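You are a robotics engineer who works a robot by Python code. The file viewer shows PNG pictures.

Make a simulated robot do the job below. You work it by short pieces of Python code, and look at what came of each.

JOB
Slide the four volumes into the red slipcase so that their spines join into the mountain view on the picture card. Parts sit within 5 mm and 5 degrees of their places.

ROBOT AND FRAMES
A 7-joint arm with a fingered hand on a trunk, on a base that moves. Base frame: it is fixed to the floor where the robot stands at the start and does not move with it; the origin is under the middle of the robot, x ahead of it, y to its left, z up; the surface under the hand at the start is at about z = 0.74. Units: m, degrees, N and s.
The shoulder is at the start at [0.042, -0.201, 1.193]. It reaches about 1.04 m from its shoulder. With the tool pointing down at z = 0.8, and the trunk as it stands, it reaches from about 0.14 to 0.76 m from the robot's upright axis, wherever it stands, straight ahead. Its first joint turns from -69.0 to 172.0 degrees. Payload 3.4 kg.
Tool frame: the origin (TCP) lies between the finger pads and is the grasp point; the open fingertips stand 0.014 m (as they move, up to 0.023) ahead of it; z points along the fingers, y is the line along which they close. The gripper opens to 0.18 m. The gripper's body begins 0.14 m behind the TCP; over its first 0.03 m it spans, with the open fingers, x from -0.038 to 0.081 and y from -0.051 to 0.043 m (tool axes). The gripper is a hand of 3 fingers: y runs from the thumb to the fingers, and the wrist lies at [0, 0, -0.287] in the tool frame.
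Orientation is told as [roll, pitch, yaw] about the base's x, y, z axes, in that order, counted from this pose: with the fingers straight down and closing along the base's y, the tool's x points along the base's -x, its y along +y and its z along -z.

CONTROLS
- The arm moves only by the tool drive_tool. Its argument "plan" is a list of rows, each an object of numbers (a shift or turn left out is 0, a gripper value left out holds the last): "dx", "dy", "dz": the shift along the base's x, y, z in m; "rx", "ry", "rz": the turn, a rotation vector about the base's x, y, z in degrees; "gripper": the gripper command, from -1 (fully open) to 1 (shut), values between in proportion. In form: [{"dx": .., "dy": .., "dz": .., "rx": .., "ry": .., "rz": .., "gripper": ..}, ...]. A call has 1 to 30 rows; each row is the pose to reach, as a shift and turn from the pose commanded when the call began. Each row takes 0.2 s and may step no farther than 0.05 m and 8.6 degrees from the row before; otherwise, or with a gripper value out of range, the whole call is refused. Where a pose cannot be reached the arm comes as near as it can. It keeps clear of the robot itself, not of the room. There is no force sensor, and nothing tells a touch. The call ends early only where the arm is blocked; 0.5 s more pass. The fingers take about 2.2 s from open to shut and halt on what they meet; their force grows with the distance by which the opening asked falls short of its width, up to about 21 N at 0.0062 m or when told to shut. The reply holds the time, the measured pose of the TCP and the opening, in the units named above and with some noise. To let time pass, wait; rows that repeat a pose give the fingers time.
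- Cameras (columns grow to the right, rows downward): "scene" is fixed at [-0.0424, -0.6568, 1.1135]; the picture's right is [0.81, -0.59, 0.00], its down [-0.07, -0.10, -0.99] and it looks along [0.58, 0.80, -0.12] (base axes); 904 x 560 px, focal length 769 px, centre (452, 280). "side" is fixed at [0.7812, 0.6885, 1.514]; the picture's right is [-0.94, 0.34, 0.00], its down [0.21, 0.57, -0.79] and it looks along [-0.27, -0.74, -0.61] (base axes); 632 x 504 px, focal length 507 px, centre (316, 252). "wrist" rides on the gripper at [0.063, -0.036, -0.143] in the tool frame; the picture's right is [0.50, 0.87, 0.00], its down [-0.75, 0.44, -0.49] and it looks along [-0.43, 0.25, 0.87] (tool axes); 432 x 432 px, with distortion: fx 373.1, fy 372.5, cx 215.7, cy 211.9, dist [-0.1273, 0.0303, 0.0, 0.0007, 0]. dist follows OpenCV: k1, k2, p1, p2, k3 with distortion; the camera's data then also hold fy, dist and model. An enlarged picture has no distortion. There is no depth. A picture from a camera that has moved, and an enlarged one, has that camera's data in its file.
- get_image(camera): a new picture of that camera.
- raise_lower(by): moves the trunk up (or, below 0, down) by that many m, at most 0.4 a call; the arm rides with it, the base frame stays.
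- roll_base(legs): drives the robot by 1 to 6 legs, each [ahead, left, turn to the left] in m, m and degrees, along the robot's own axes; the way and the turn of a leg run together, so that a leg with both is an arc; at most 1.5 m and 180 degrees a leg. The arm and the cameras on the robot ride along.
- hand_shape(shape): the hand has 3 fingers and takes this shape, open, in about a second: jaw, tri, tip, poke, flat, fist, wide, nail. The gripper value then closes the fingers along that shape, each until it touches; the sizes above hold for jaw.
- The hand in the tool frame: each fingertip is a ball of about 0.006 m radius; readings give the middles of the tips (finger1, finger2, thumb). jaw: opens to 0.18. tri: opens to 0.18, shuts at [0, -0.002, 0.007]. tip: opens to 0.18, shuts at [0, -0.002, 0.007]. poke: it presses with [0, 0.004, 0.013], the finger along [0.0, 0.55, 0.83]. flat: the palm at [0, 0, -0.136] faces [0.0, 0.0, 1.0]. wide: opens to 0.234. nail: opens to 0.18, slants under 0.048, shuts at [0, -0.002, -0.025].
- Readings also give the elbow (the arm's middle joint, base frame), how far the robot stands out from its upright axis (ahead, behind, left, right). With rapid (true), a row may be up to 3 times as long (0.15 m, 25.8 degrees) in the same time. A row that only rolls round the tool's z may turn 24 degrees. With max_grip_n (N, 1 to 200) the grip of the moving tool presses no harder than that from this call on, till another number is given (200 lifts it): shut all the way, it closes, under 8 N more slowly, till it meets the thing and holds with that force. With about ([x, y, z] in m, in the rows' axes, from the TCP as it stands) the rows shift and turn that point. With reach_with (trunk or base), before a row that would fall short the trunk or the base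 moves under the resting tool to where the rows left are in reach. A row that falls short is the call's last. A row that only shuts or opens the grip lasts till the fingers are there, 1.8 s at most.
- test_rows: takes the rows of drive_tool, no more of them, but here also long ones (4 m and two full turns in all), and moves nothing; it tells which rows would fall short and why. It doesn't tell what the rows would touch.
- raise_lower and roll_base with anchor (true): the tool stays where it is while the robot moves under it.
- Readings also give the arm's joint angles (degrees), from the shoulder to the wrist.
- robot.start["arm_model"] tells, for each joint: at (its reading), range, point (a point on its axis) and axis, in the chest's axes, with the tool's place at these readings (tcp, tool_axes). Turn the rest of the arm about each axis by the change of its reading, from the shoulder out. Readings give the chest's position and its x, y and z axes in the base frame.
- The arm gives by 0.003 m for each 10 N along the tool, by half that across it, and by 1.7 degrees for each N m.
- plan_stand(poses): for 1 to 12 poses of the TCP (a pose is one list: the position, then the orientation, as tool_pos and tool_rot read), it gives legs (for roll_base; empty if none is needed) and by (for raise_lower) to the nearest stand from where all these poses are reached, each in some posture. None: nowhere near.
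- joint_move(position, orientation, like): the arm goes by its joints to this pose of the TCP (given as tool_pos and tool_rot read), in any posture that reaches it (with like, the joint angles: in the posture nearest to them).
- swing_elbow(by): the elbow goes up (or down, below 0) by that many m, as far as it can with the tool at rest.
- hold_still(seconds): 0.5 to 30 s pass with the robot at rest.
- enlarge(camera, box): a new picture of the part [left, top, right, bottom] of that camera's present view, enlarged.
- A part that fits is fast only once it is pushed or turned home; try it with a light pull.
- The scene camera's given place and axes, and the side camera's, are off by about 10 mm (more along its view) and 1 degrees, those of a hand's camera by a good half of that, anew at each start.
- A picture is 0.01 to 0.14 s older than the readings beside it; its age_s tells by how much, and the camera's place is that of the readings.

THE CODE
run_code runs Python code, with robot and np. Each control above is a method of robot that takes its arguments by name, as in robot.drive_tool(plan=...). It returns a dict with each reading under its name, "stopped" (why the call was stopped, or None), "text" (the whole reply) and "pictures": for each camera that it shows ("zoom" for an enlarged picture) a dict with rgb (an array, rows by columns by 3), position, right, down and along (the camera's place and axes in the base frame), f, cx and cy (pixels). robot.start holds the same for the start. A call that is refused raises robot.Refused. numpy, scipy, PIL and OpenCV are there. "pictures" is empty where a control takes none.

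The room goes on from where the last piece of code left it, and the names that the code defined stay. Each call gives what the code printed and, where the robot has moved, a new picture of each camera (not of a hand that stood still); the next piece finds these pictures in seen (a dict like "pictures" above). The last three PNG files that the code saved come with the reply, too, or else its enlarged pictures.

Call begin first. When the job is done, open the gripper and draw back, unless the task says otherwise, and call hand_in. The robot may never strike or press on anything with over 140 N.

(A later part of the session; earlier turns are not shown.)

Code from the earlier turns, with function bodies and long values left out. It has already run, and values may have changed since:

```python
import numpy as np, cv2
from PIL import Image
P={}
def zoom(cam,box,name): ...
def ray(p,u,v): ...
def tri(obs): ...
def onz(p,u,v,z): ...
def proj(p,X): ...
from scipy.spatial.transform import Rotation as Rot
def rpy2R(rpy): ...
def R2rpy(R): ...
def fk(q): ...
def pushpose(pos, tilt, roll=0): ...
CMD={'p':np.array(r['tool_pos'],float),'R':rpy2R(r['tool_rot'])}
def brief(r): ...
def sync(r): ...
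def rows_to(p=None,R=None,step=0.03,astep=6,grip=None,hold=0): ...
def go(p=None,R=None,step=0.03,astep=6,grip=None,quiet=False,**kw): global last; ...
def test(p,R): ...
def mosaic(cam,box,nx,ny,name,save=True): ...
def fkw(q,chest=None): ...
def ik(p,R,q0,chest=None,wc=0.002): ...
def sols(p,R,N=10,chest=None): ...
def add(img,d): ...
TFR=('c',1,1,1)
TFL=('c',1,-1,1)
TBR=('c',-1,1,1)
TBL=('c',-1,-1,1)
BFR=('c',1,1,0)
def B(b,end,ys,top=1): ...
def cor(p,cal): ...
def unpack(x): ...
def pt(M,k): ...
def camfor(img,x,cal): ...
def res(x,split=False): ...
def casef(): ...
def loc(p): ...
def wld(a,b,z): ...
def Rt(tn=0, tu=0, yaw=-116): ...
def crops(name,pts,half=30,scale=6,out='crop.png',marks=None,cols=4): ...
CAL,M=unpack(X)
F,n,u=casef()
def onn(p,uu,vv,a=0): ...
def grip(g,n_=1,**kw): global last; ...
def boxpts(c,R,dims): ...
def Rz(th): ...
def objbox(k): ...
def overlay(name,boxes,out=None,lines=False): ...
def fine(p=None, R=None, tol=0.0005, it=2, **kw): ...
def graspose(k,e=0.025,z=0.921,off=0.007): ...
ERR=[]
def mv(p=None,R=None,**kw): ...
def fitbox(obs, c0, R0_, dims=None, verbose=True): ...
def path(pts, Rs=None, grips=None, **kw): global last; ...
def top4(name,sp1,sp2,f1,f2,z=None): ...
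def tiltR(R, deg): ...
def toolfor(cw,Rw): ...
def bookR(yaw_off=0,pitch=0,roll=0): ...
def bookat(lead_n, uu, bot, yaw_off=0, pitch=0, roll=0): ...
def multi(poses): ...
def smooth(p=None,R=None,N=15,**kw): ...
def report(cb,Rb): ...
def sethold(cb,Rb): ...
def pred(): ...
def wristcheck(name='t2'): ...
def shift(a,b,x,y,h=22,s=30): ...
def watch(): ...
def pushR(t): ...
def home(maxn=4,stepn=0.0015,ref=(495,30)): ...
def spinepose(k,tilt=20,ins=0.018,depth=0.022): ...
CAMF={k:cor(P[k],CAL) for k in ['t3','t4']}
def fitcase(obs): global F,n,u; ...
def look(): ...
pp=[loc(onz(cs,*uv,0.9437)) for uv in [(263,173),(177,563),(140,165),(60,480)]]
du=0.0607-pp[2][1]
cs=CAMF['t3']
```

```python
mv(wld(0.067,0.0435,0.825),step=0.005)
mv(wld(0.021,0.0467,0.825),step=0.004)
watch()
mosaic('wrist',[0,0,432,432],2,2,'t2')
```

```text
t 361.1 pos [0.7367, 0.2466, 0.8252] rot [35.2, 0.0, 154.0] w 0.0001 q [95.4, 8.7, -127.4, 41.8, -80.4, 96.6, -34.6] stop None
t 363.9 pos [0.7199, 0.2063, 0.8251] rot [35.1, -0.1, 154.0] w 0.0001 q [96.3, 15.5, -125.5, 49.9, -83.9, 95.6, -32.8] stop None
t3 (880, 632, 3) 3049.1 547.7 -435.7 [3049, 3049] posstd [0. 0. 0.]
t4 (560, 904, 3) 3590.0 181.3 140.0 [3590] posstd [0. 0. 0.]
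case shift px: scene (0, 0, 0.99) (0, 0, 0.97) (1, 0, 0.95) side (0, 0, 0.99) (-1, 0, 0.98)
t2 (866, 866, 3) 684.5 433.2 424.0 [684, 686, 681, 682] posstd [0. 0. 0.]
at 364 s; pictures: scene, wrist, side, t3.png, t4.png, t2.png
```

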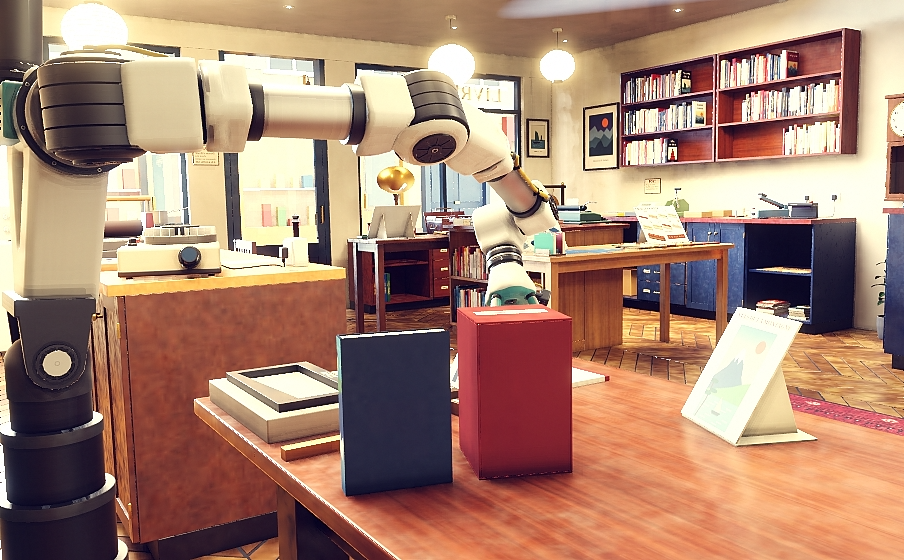

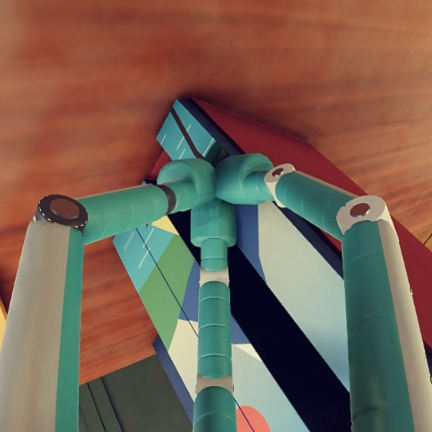

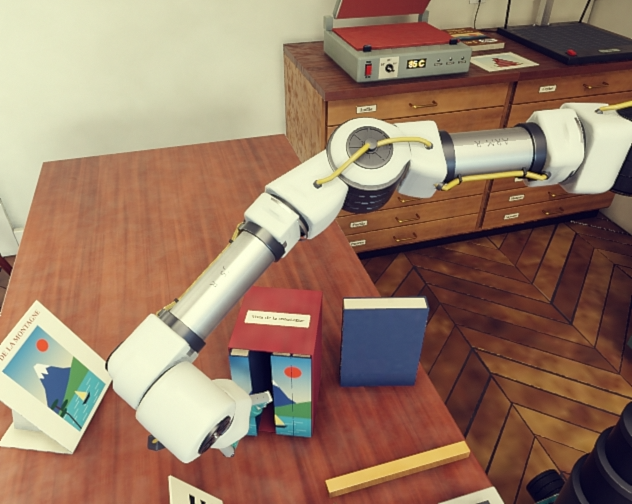

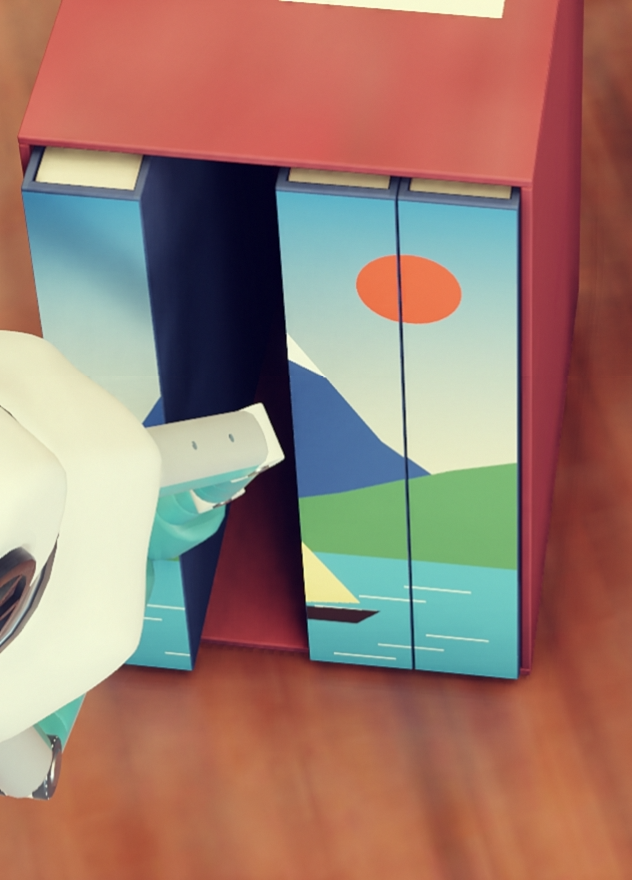

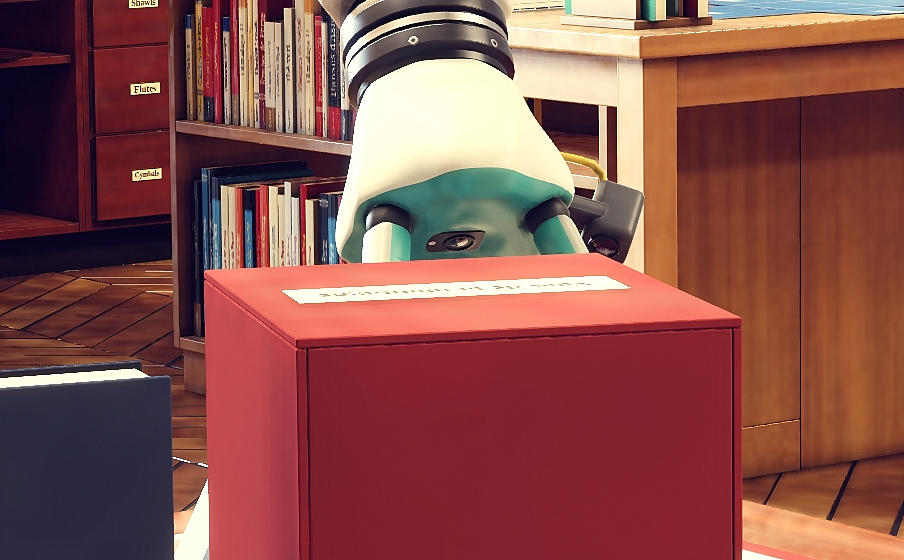

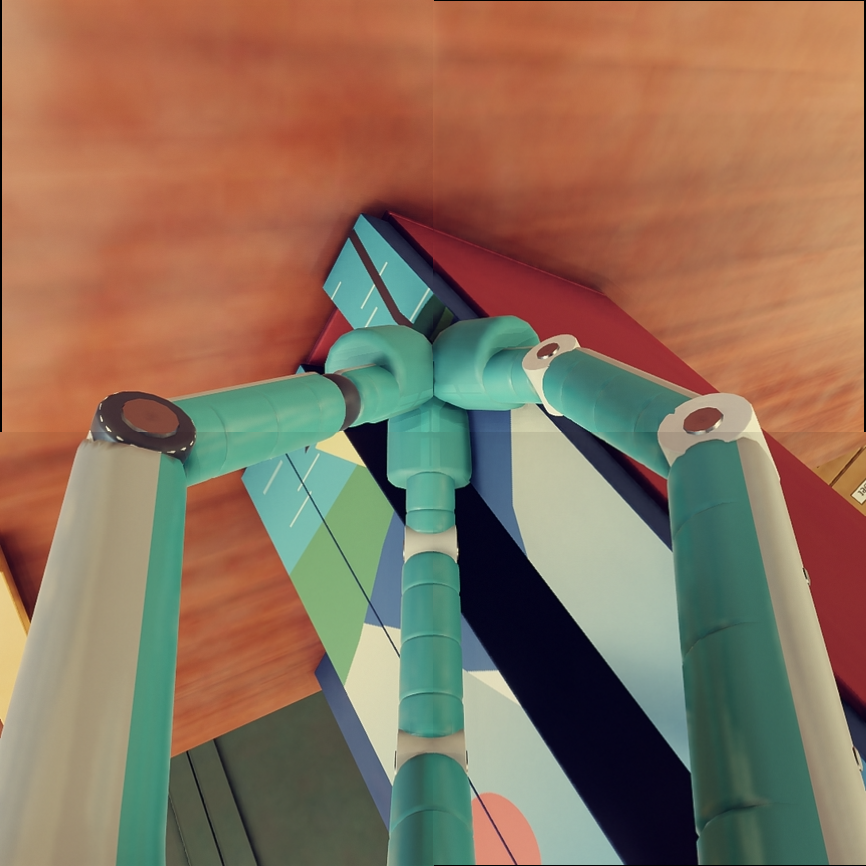

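```python
mv(CMD['p']+0.045*n,step=0.015)
smooth(wld(0.07,0.02,1.03),pushR(12),N=12)
grip(0.25,1,max_grip_n=200)
smooth([0.55,0.16,1.06],tiltR(rpy2R([0,0,200]),8),N=14)
last=robot.roll_base(legs=[[-0.085,0.0,0]],anchor=True); brief(last); print(last['robot x, y, heading'],np.array(last['tool_pos'])-CMD['p'])
gp,gR=spinepose(2,tilt=17,ins=0.0205,depth=0.023)
print(multi([(gp+[0,0,0.12],gR),(gp,gR),(gp+[0,0,0.25],gR)]))
q,e,a=ik(gp,gR,np.r_[105,65,-100,130,-85,90,-100],wc=0.0005); print(q.round(0),e,a)
watch()
```

```text
t 365.1 pos [0.7388, 0.2449, 0.825] rot [35.2, 0.0, 153.9] w 0.0001 q [93.7, 8.7, -124.6, 39.8, -83.2, 97.6, -35.6] stop None
t 367.9 pos [0.7155, 0.2591, 1.0302] rot [11.3, -0.1, 154.0] w 0.0001 q [116.7, 30.9, -113.5, 70.3, -73.5, 96.7, -29.5] stop None
g 0.25 w 0.0678 [[0.0336, 0.02, 0.0068], [-0.0348, 0.02, 0.0071], [0.0011, -0.0405, 0.0066]] None
t 372.2 pos [0.5482, 0.1608, 1.0608] rot [7.7, 0.2, -160.3] w 0.0677 q [125.9, 63.7, -107.5, 111.3, -79.9, 99.5, -64.3] stop None
t 374.5 pos [0.5494, 0.1609, 1.061] rot [7.6, 0.0, -160.4] w 0.0677 q [122.2, 55.3, -108.1, 95.3, -80.9, 96.9, -72.2] stop None
[0.0193, 0.4574, -0.1] [-0.0006  0.0009  0.001 ]
every row is in reach
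fingertips at the last pose, as now bent (base frame): [[0.442, 0.202, 1.165], [0.419, 0.137, 1.165], [0.376, 0.188, 1.148]]
[  94.   78.  -91.  136. -107.   86. -103.] 4.248824507311253e-06 0.0006451367984842
t3 (880, 632, 3) 3049.1 547.7 -435.7 [3049, 3049] posstd [0. 0. 0.]
t4 (560, 904, 3) 3590.0 181.3 140.0 [3590] posstd [0. 0. 0.]
case shift px: scene (0, 0, 0.99) (0, 0, 0.99) (0, 0, 0.99) side (0, 0, 1.0) (0, 0, 0.98)
at 375 s; pictures: scene, wrist, side, t3.png, t4.png
```

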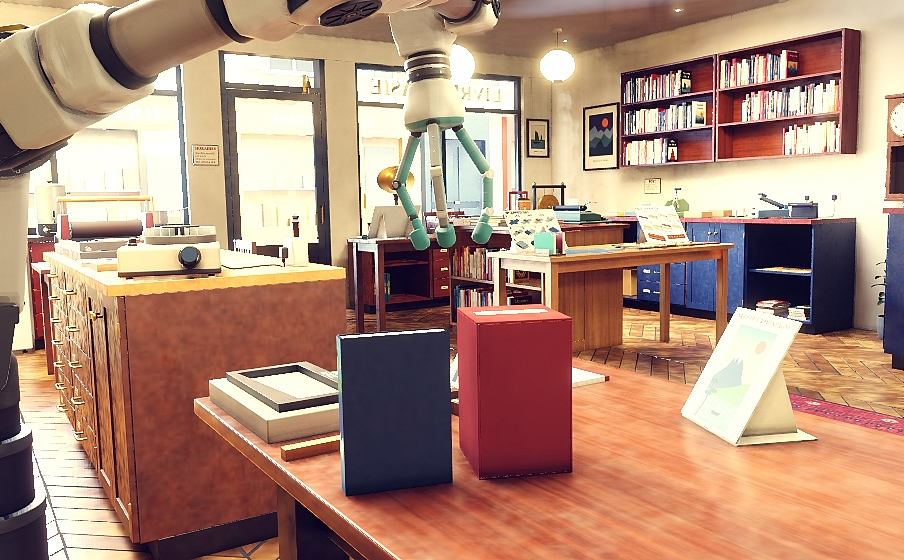

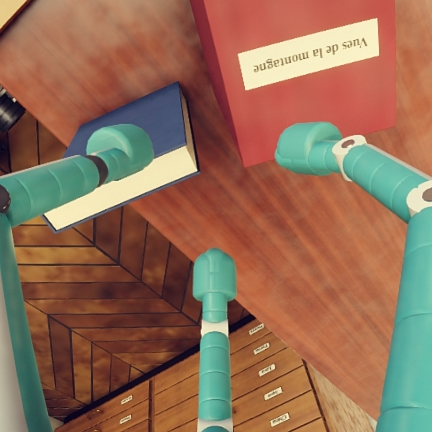

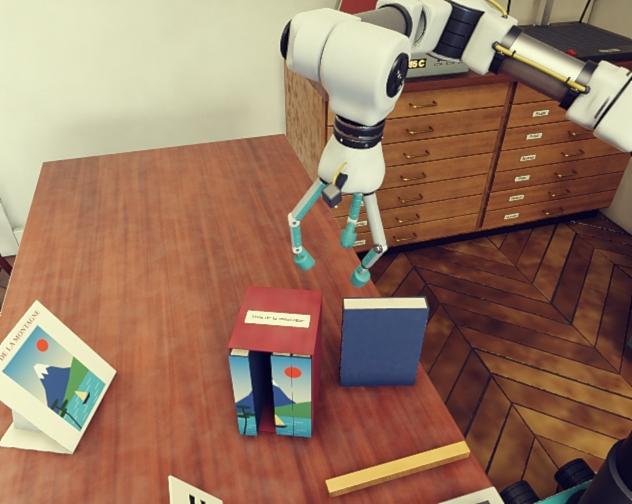

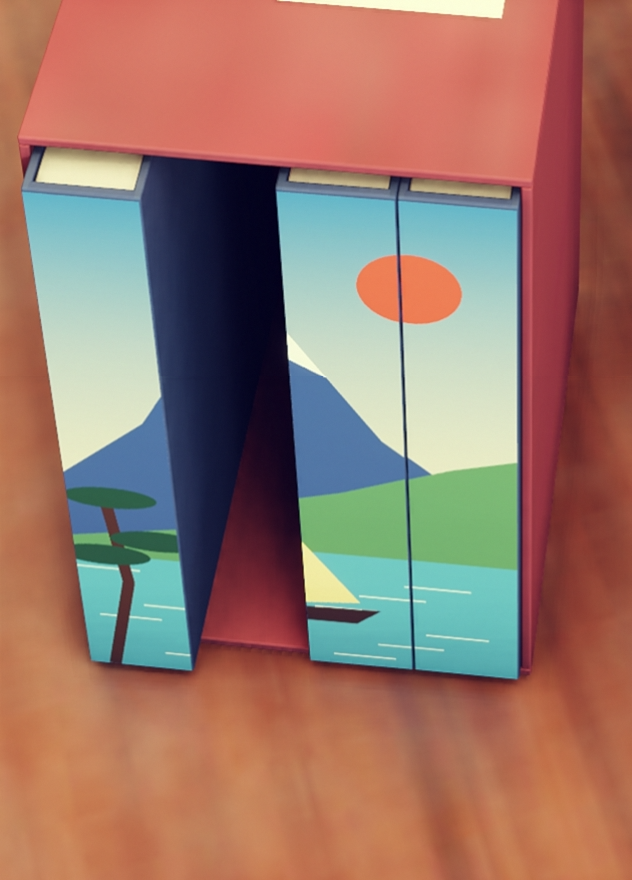

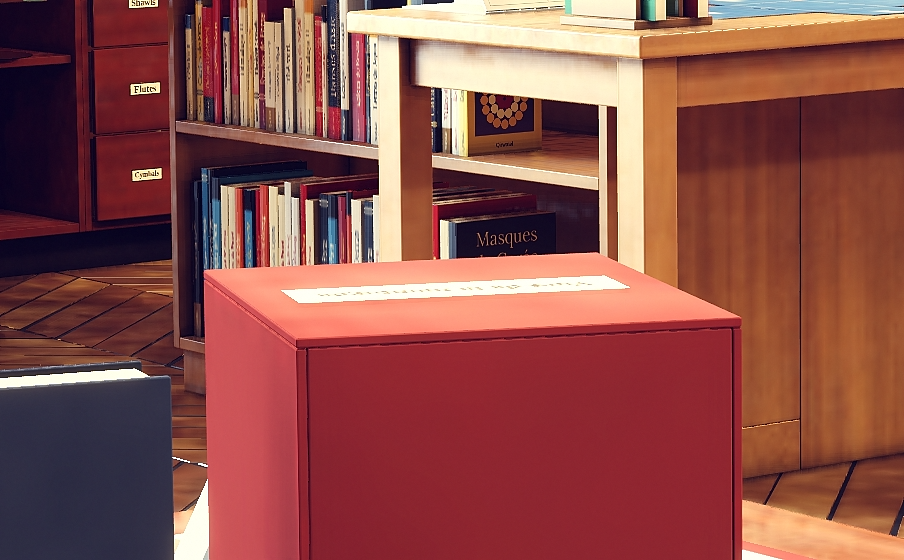

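```python
cs=CAMF['t3']
print('book1',[loc(onz(cs,*uv,z)) for uv,z in [((141,200),0.9415),((22,190),0.9415),((192,670),0.743),((91,660),0.743),((262,360),0.743)]])
print('book3',[loc(onz(cs,*uv,z)) for uv,z in [((276,189),0.9415),((310,661),0.743)]])
ERR.clear()
smooth(gp+[0,0,0.12],gR,N=18)
smooth(gp+[0,0,0.09],gR,N=4)
smooth(gp+[0,0,0.07],gR,N=4)
print(np.array(ERR)); CMD['p']=CMD['p']+np.mean(ERR,0)[:3]; CMD['R']=Rot.from_rotvec(np.mean(ERR,0)[3:],degrees=True).as_matrix()@CMD['R']
smooth(gp+[0,0,0.06],gR,N=3)
mosaic('wrist',[0,0,432,432],2,2,'t2'); overlay('t2',[objbox(k) for k in ['c',2]])
```

```text
book1 [array([0.0103, 0.0313, 0.9415]), array([0.0103, 0.0608, 0.9415]), array([0.0103, 0.0318, 0.743 ]), array([0.0102, 0.0609, 0.743 ]), array([-0.0982,  0.0313,  0.743 ])]
book3 [array([ 0.0033, -0.0008,  0.9415]), array([ 0.0039, -0.0008,  0.743 ])]
t 378.4 pos [0.4097, 0.1755, 1.0364] rot [16.3, 0.1, -108.8] w 0.0677 q [128.0, 74.8, -104.8, 132.2, -87.1, 93.7, -105.4] stop None
t 379.6 pos [0.4106, 0.175, 1.0094] rot [16.2, 0.1, -108.8] w 0.0677 q [124.8, 75.5, -106.1, 133.7, -90.7, 91.3, -104.3] stop None
t 380.7 pos [0.4115, 0.174, 0.9867] rot [16.3, 0.1, -108.8] w 0.0677 q [124.5, 75.8, -109.9, 134.6, -93.7, 88.5, -103.7] stop None
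[[-0.0019  0.0005  0.0005  0.3189  0.6311 -0.2446]
 [-0.001  -0.      0.0035  0.3509  0.7258 -0.2445]
 [-0.0001 -0.001   0.0008  0.3189  0.6311 -0.2446]]
t 381.6 pos [0.4104, 0.1763, 0.9753] rot [17.0, -0.1, -108.8] w 0.0677 q [123.3, 75.6, -110.4, 135.4, -95.8, 87.6, -102.5] stop None
t2 (866, 866, 3) 684.5 433.2 424.0 [684, 686, 681, 682] posstd [0. 0. 0.]
at 382 s; pictures: scene, wrist, side, t2.png
```

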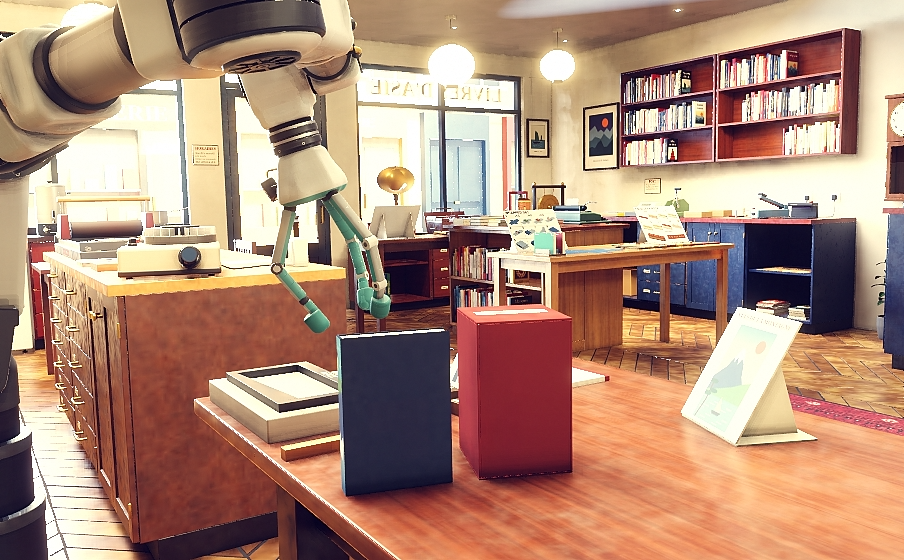

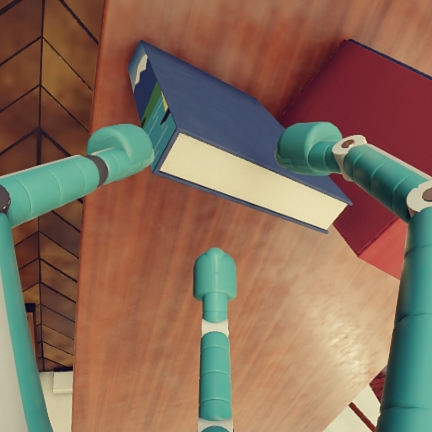

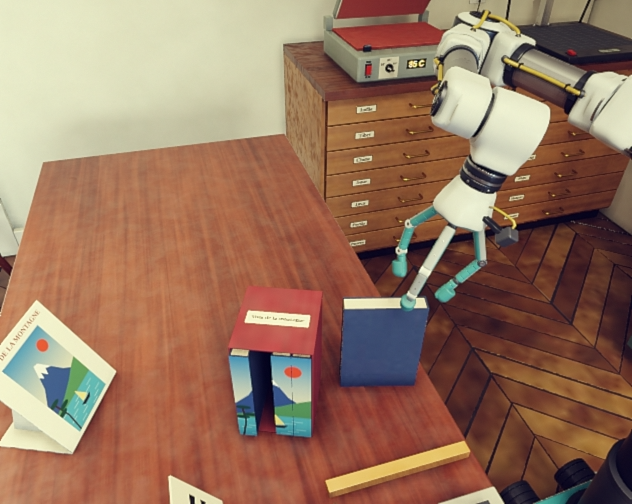

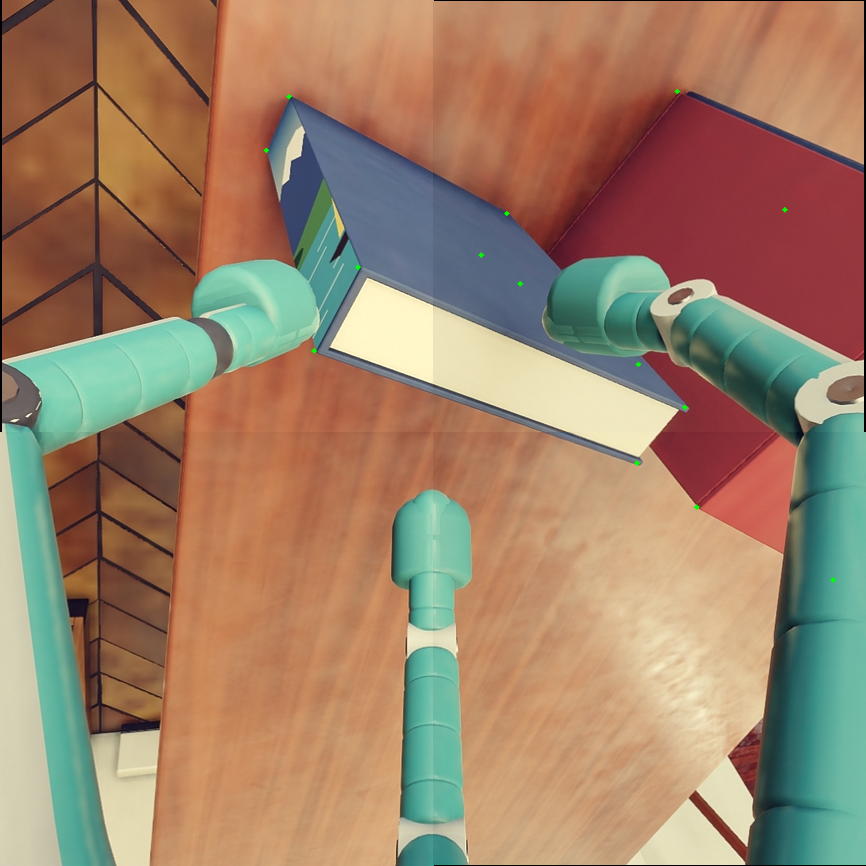

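```python
x,y,th=M[2]; sdir=np.array([np.cos(th),np.sin(th),0])
Rp=rpy2R([0,0,np.degrees(th)])
Pp=np.array([x,y,0.909])+sdir*(0.0695-0.038)
gp=Pp+0.008*Rp[:,1]+[0,0,0.005]; print(gp)
print(multi([(gp+[0,0,0.08],Rp),(gp,Rp),(gp+[0,0,0.04],Rp),(np.array([0.44,-0.085,0.955]),rpy2R([0,0,180])),(np.array([0.63,-0.085,0.846]),rpy2R([0,0,180]))]))
smooth(CMD['p']+[0,0,0.03],N=4)
smooth(gp+[0,0,0.08],Rp,N=20)
mosaic('scene',[320,320,470,510],1,1,'t5')
mv(gp+[0,0,0.05],Rp)
mosaic('wrist',[0,0,432,432],2,2,'t2'); overlay('t2',[objbox(k) for k in [2]])
```

```text
[0.4256 0.1619 0.914 ]
every row is in reach
fingertips at the last pose, as now bent (base frame): [[0.664, -0.103, 0.838], [0.595, -0.103, 0.838], [0.63, -0.043, 0.838]]
t 383.0 pos [0.4114, 0.1758, 1.0035] rot [17.0, -0.1, -108.8] w 0.0677 q [125.5, 75.4, -107.5, 134.4, -91.8, 90.6, -103.7] stop None
t 387.3 pos [0.4268, 0.1628, 0.9918] rot [0.2, -0.2, 161.3] w 0.0677 q [123.9, 71.9, -111.9, 117.4, -79.0, 92.4, -27.4] stop None
t5 (560, 904, 3) 2267.4 620.0 -117.9 [2267] posstd [0. 0. 0.]
t 388.1 pos [0.4255, 0.165, 0.964] rot [0.2, -0.1, 161.3] w 0.0677 q [120.8, 72.1, -112.8, 118.4, -81.6, 89.3, -26.8] stop None
t2 (866, 866, 3) 684.5 433.2 424.0 [684, 686, 681, 682] posstd [0. 0. 0.]
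at 388 s; pictures: scene, wrist, side, t5.png, t2.png
```

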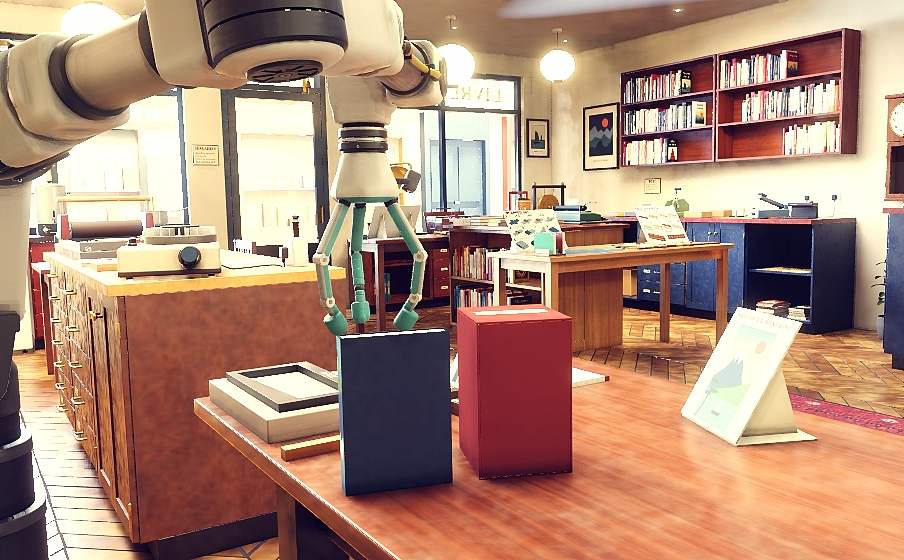

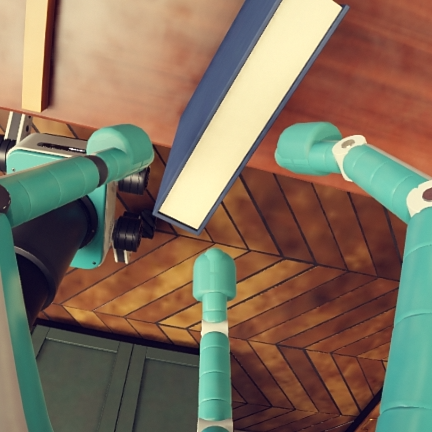

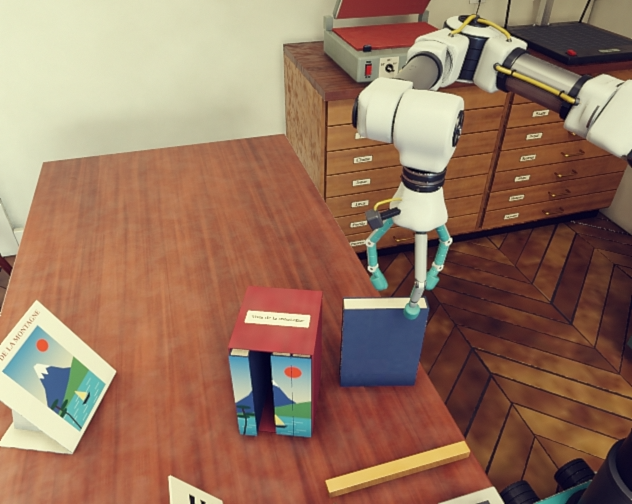

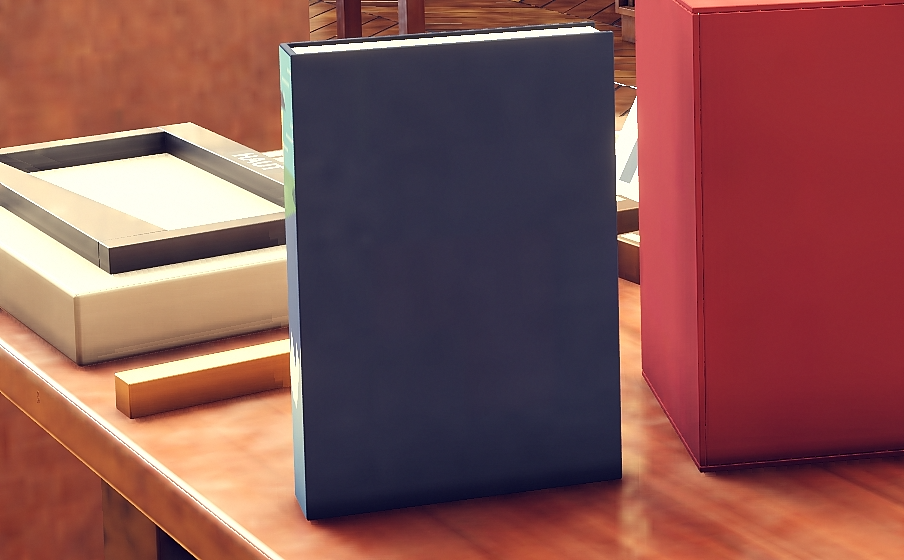

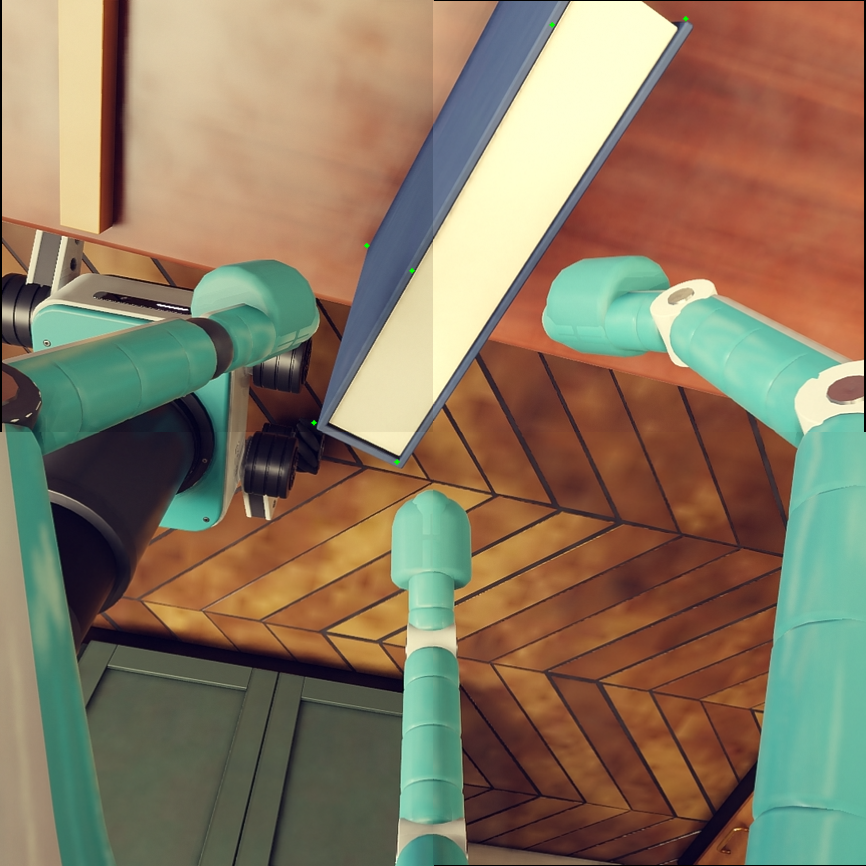

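```python
def intool(name,uv,z):
    p=P[name]; X_=onz(cor(p,CAL),*uv,z); return rpy2R(p['tool_rot']).T@(X_-p['tool_pos'])
zt=0.9389
a,b,c_=[intool('t2',uv,zt) for uv in [(316,429),(402,468),(693,25)]]; print(a,b,c_)
ymid=(b[1]+(c_[1]-b[1])*(-b[0])/(c_[0]-b[0]))-0.0146; xs=(a[0]+b[0])/2; print(ymid,xs)
gp2=gp+Rp[:,1]*(ymid+0.008)+Rp[:,0]*(xs+0.038); print(gp2-gp)
mv(gp2,Rp,step=0.01)
for g in [0.42,0.48,0.53,0.57,0.61,0.65]:
    grip(g,3)
mosaic('wrist',[0,0,432,432],2,2,'t2')
```

```text
[-0.0386 -0.018   0.0251] [-0.038   0.0118  0.0252] [0.1021 0.0112 0.025 ]
-0.0029688359801249287 -0.03831600372553491
[-0.0019 -0.0047  0.    ]
t 389.8 pos [0.4237, 0.1584, 0.9124] rot [0.2, -0.1, 161.3] w 0.0677 q [115.4, 73.4, -114.5, 118.9, -86.6, 84.3, -27.4] stop None
g 0.42 w 0.0501 [[0.0263, 0.0159, 0.0074], [-0.0271, 0.0163, 0.0073], [-0.0003, -0.0325, 0.0082]] None
g 0.48 w 0.0472 [[0.0262, 0.0148, 0.0084], [-0.026, 0.0152, 0.0076], [-0.0003, -0.0312, 0.008]] None
g 0.53 w 0.0443 [[0.0243, 0.0144, 0.0064], [-0.024, 0.0137, 0.0074], [-0.0002, -0.0285, 0.0067]] None
g 0.57 w 0.0404 [[0.0189, 0.0107, 0.0052], [-0.0184, 0.0108, 0.0069], [0.0004, -0.027, 0.0071]] None
g 0.61 w 0.0383 [[0.0129, 0.0089, 0.0048], [-0.0132, 0.0093, 0.0055], [0.0002, -0.0291, 0.0062]] None
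g 0.65 w 0.0388 [[0.0123, 0.0077, 0.0039], [-0.0121, 0.0078, 0.0044], [0.0004, -0.028, 0.0062]] None
t2 (866, 866, 3) 684.5 433.2 424.0 [684, 686, 681, 682] posstd [0. 0. 0.]
at 398 s; pictures: scene, wrist, side, t2.png
```

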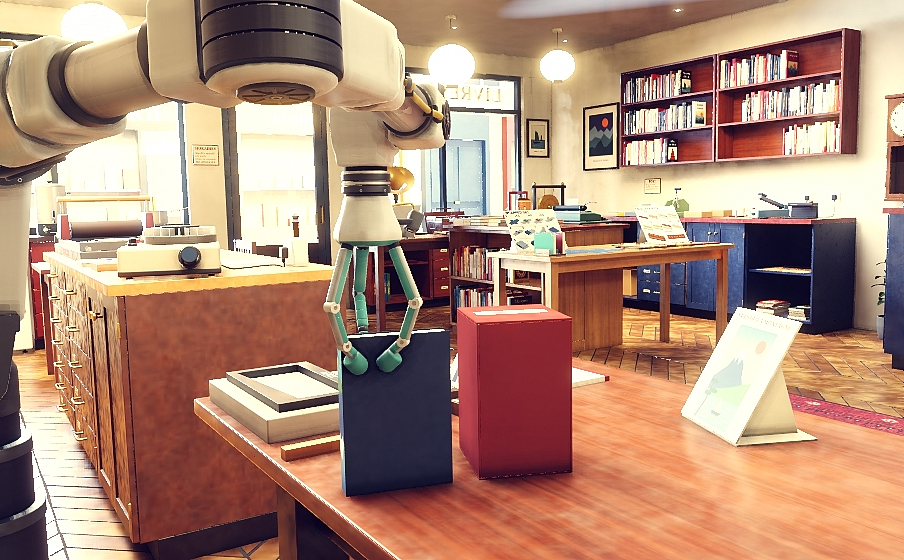

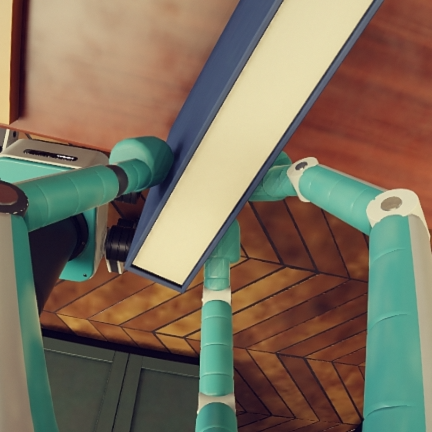

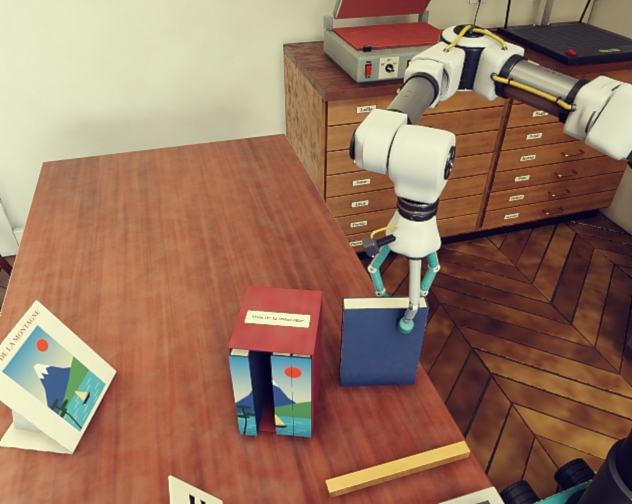

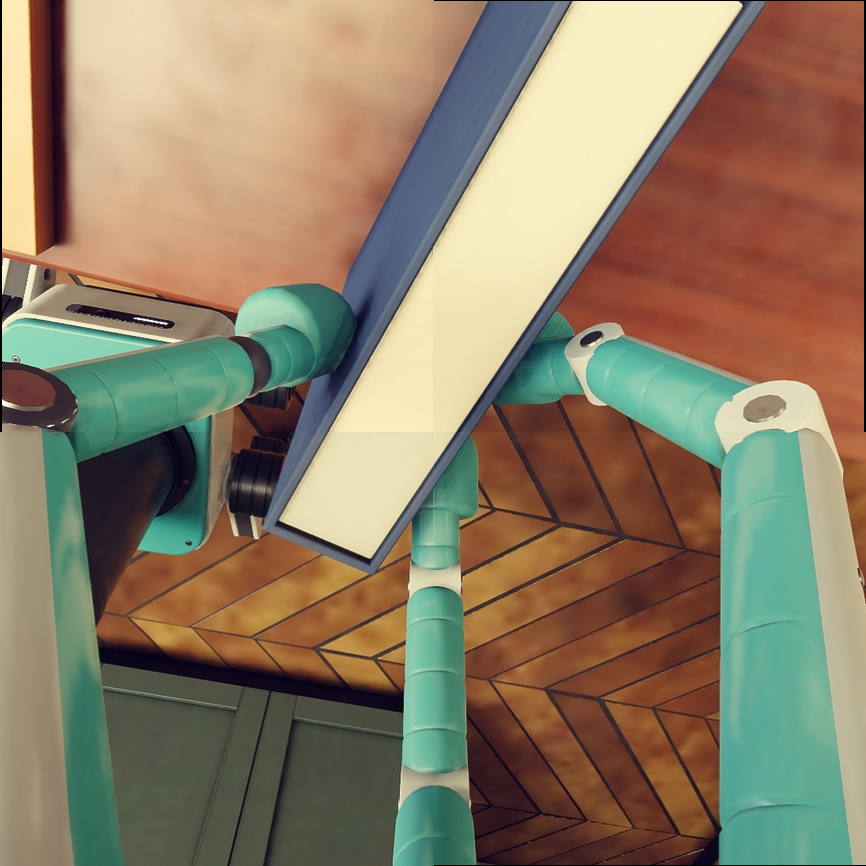

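```python
mv(CMD['p']+[0,0,0.02],step=0.002); print(last['fingertips'])
mosaic('scene',[280,290,500,520],1,1,'t1')
mv(CMD['p']+[0,0,0.02],step=0.0015); print(last['fingertips'])
last=robot.hold_still(seconds=1.5); print(last['fingertips'])
mosaic('scene',[280,290,500,520],1,1,'t5')
mosaic('side',[320,250,470,410],1,1,'t6')
```

```text
t 400.3 pos [0.4243, 0.1592, 0.9331] rot [0.4, -0.5, 161.3] w 0.0395 q [118.8, 73.1, -115.2, 118.7, -84.4, 86.2, -27.5] stop None
[[0.0128, 0.0068, 0.0046], [-0.0099, 0.0079, 0.0051], [-0.0005, -0.0284, 0.0056]]
t1 (560, 904, 3) 1873.1 603.0 -24.3 [1873] posstd [0. 0. 0.]
t 403.4 pos [0.4236, 0.159, 0.9524] rot [0.4, -0.5, 161.3] w 0.0395 q [120.1, 72.9, -113.5, 118.4, -82.6, 88.6, -27.6] stop None
[[0.0123, 0.0075, 0.0046], [-0.0099, 0.0079, 0.0051], [-0.0005, -0.0284, 0.0056]]
[[0.0123, 0.0075, 0.0046], [-0.0099, 0.0079, 0.0051], [-0.0005, -0.0284, 0.0056]]
t5 (560, 904, 3) 1873.1 603.0 -24.3 [1873] posstd [0. 0. 0.]
t6 (504, 632, 3) 1595.7 67.2 6.3 [1596] posstd [0. 0. 0.]
at 405 s; pictures: scene, wrist, side, t1.png, t5.png, t6.png
```

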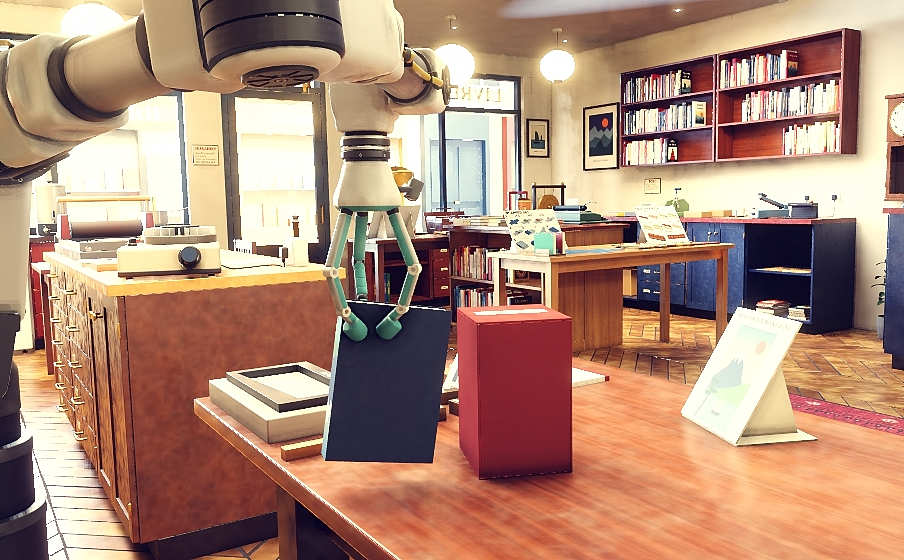

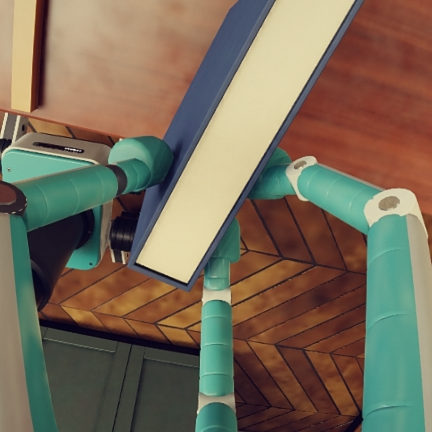

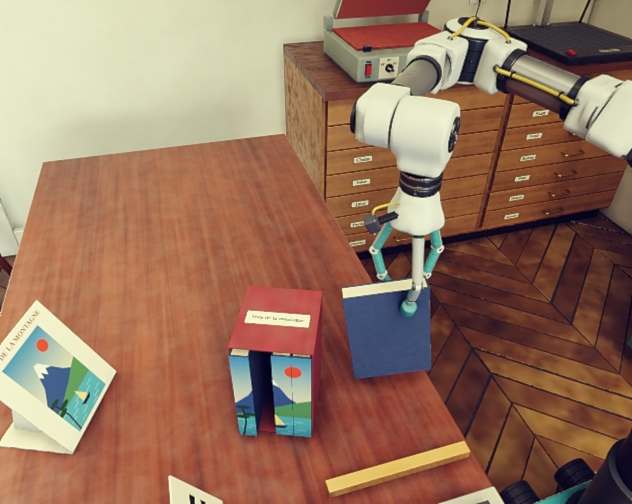

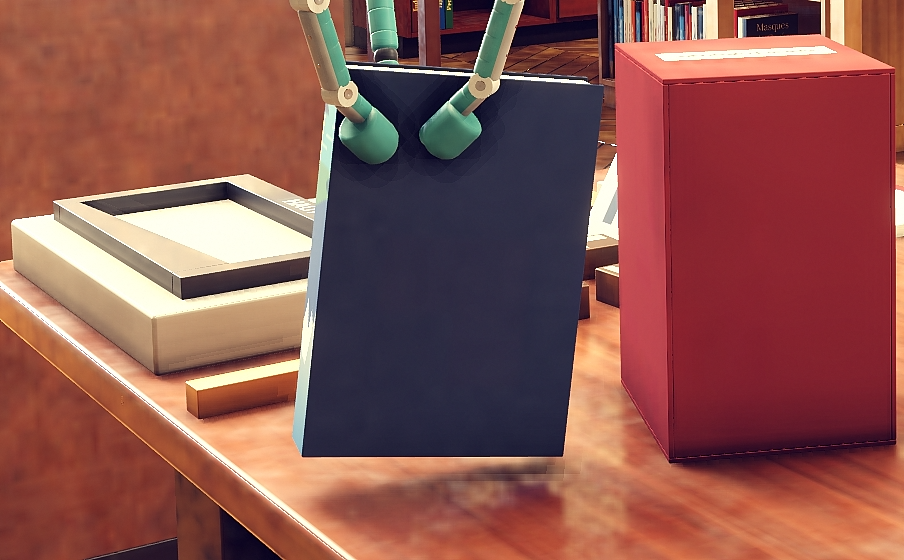

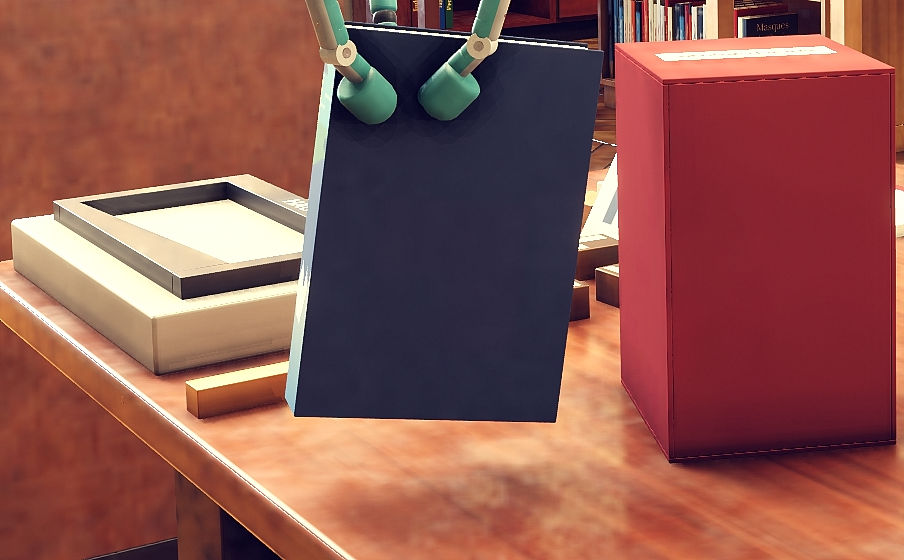

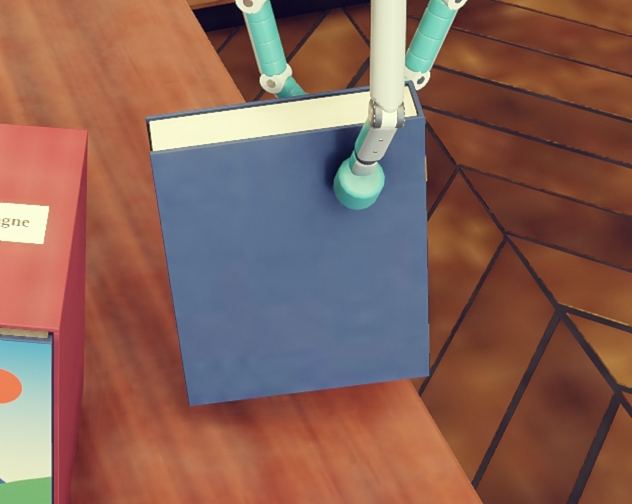

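```python
smooth(CMD['p']+[-0.003,-0.13,0],N=16)
Rp=rpy2R([0,0,180])
smooth([0.44,-0.09,CMD['p'][2]],Rp,N=18); print(last['fingertips'])
last=robot.hold_still(seconds=1)
mosaic('scene',[400,290,660,560],1,1,'t5')
mosaic('side',[260,190,390,330],1,1,'t6')
```

```text
t 408.4 pos [0.4202, 0.0271, 0.952] rot [0.4, -0.4, 161.4] w 0.0391 q [119.4, 87.6, -109.8, 109.8, -87.5, 95.6, -49.3] stop None
t 412.4 pos [0.4414, -0.088, 0.9524] rot [0.4, 0.0, 179.7] w 0.0391 q [116.6, 90.6, -105.9, 93.4, -90.7, 96.9, -87.1] stop None
[[0.0123, 0.0075, 0.0046], [-0.0099, 0.0079, 0.0051], [-0.0005, -0.0284, 0.0056]]
t5 (560, 904, 3) 1595.6 290.2 -20.7 [1596] posstd [0. 0. 0.]
t6 (504, 632, 3) 1823.7 283.6 223.2 [1824] posstd [0. 0. 0.]
at 413 s; pictures: scene, wrist, side, t5.png, t6.png
```

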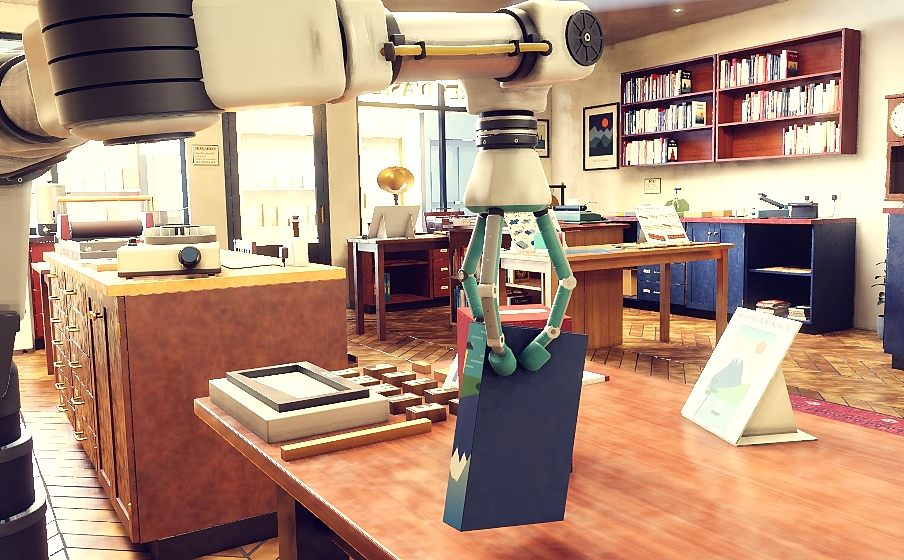

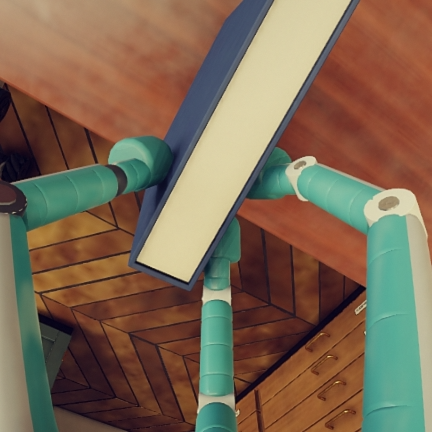

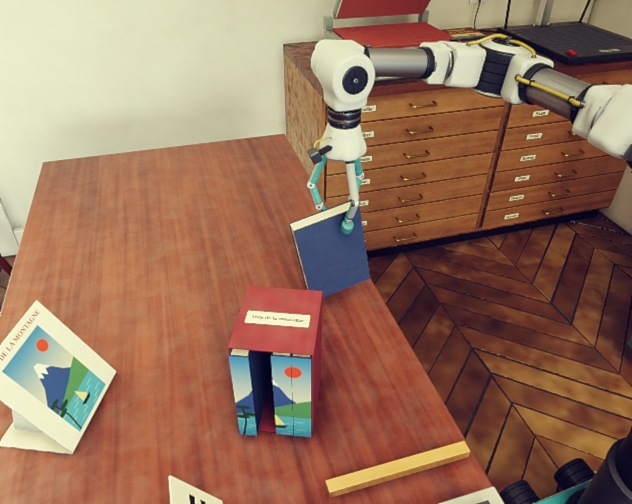

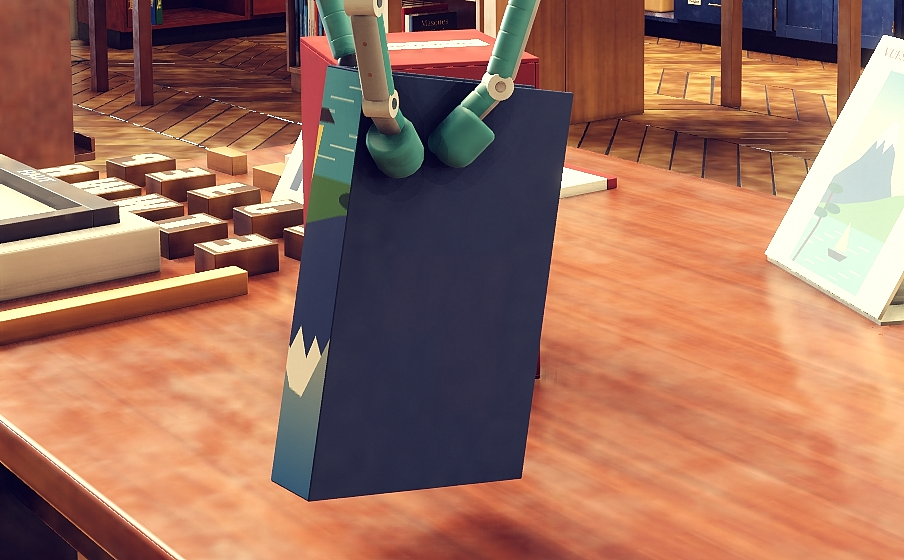

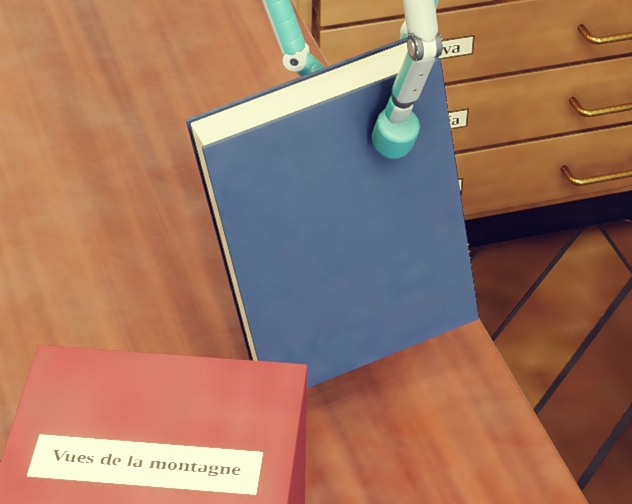

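```python
so=[('t5',(-1,1,1),(573,93)),('t5',(-1,1,-1),(522,479)),('t5',(1,1,-1),(309,501)),('t5',(1,-1,-1),(272,481)),('t5',(1,-1,1),(327,66))]
sd_=[('t6',(-1,1,1),(186,121)),('t6',(-1,-1,1),(204,148)),('t6',(1,-1,-1),(479,320))]
cb,Rb=fitbox(so+sd_,np.array([0.46,-0.08,0.87]),Rz(np.pi)); print(boxpts(cb,Rb,M['bd']))
def Ry(d): return Rot.from_rotvec([0,d,0],degrees=True).as_matrix()
print(test(CMD['p'],Ry(20)@Rp))
smooth(CMD['p'],Ry(20)@Rp,N=14); print(last['fingertips'])
last=robot.hold_still(seconds=1)
mosaic('scene',[400,290,660,560],1,1,'t5')
mosaic('side',[260,190,390,330],1,1,'t6')
```

```text
centre [ 0.4597 -0.0771  0.8739] yaw,pitch,roll [-179.6639  -10.8385   -0.1013] res [-0.2  0.5  0.  -0.9 -0.6  0.5 -0.2  0.1  0.  -0.1  0.4 -0.7 -1.   0.7
 -0.9 -0.5]
[[ 0.4101 -0.0919  0.9844]
 [ 0.3728 -0.0918  0.7894]
 [ 0.41   -0.0631  0.9845]
 [ 0.3726 -0.063   0.7895]
 [ 0.5467 -0.0911  0.9583]
 [ 0.5093 -0.091   0.7633]
 [ 0.5465 -0.0623  0.9583]
 [ 0.5092 -0.0622  0.7633]]
every row is in reach
fingertips at the last pose, as now bent (base frame): [[0.45, -0.096, 0.944], [0.428, -0.096, 0.953], [0.438, -0.059, 0.947]]
t 416.9 pos [0.4413, -0.0888, 0.9537] rot [0.6, -20.1, 179.7] w 0.0391 q [111.6, 75.7, -108.6, 76.0, -86.4, 109.7, -90.3] stop None
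[[0.0123, 0.0075, 0.0046], [-0.0118, 0.0082, 0.0039], [-0.0005, -0.0284, 0.0056]]
t5 (560, 904, 3) 1595.6 290.2 -20.7 [1596] posstd [0. 0. 0.]
t6 (504, 632, 3) 1823.7 283.6 223.2 [1824] posstd [0. 0. 0.]
at 418 s; pictures: scene, wrist, side, t5.png, t6.png
```

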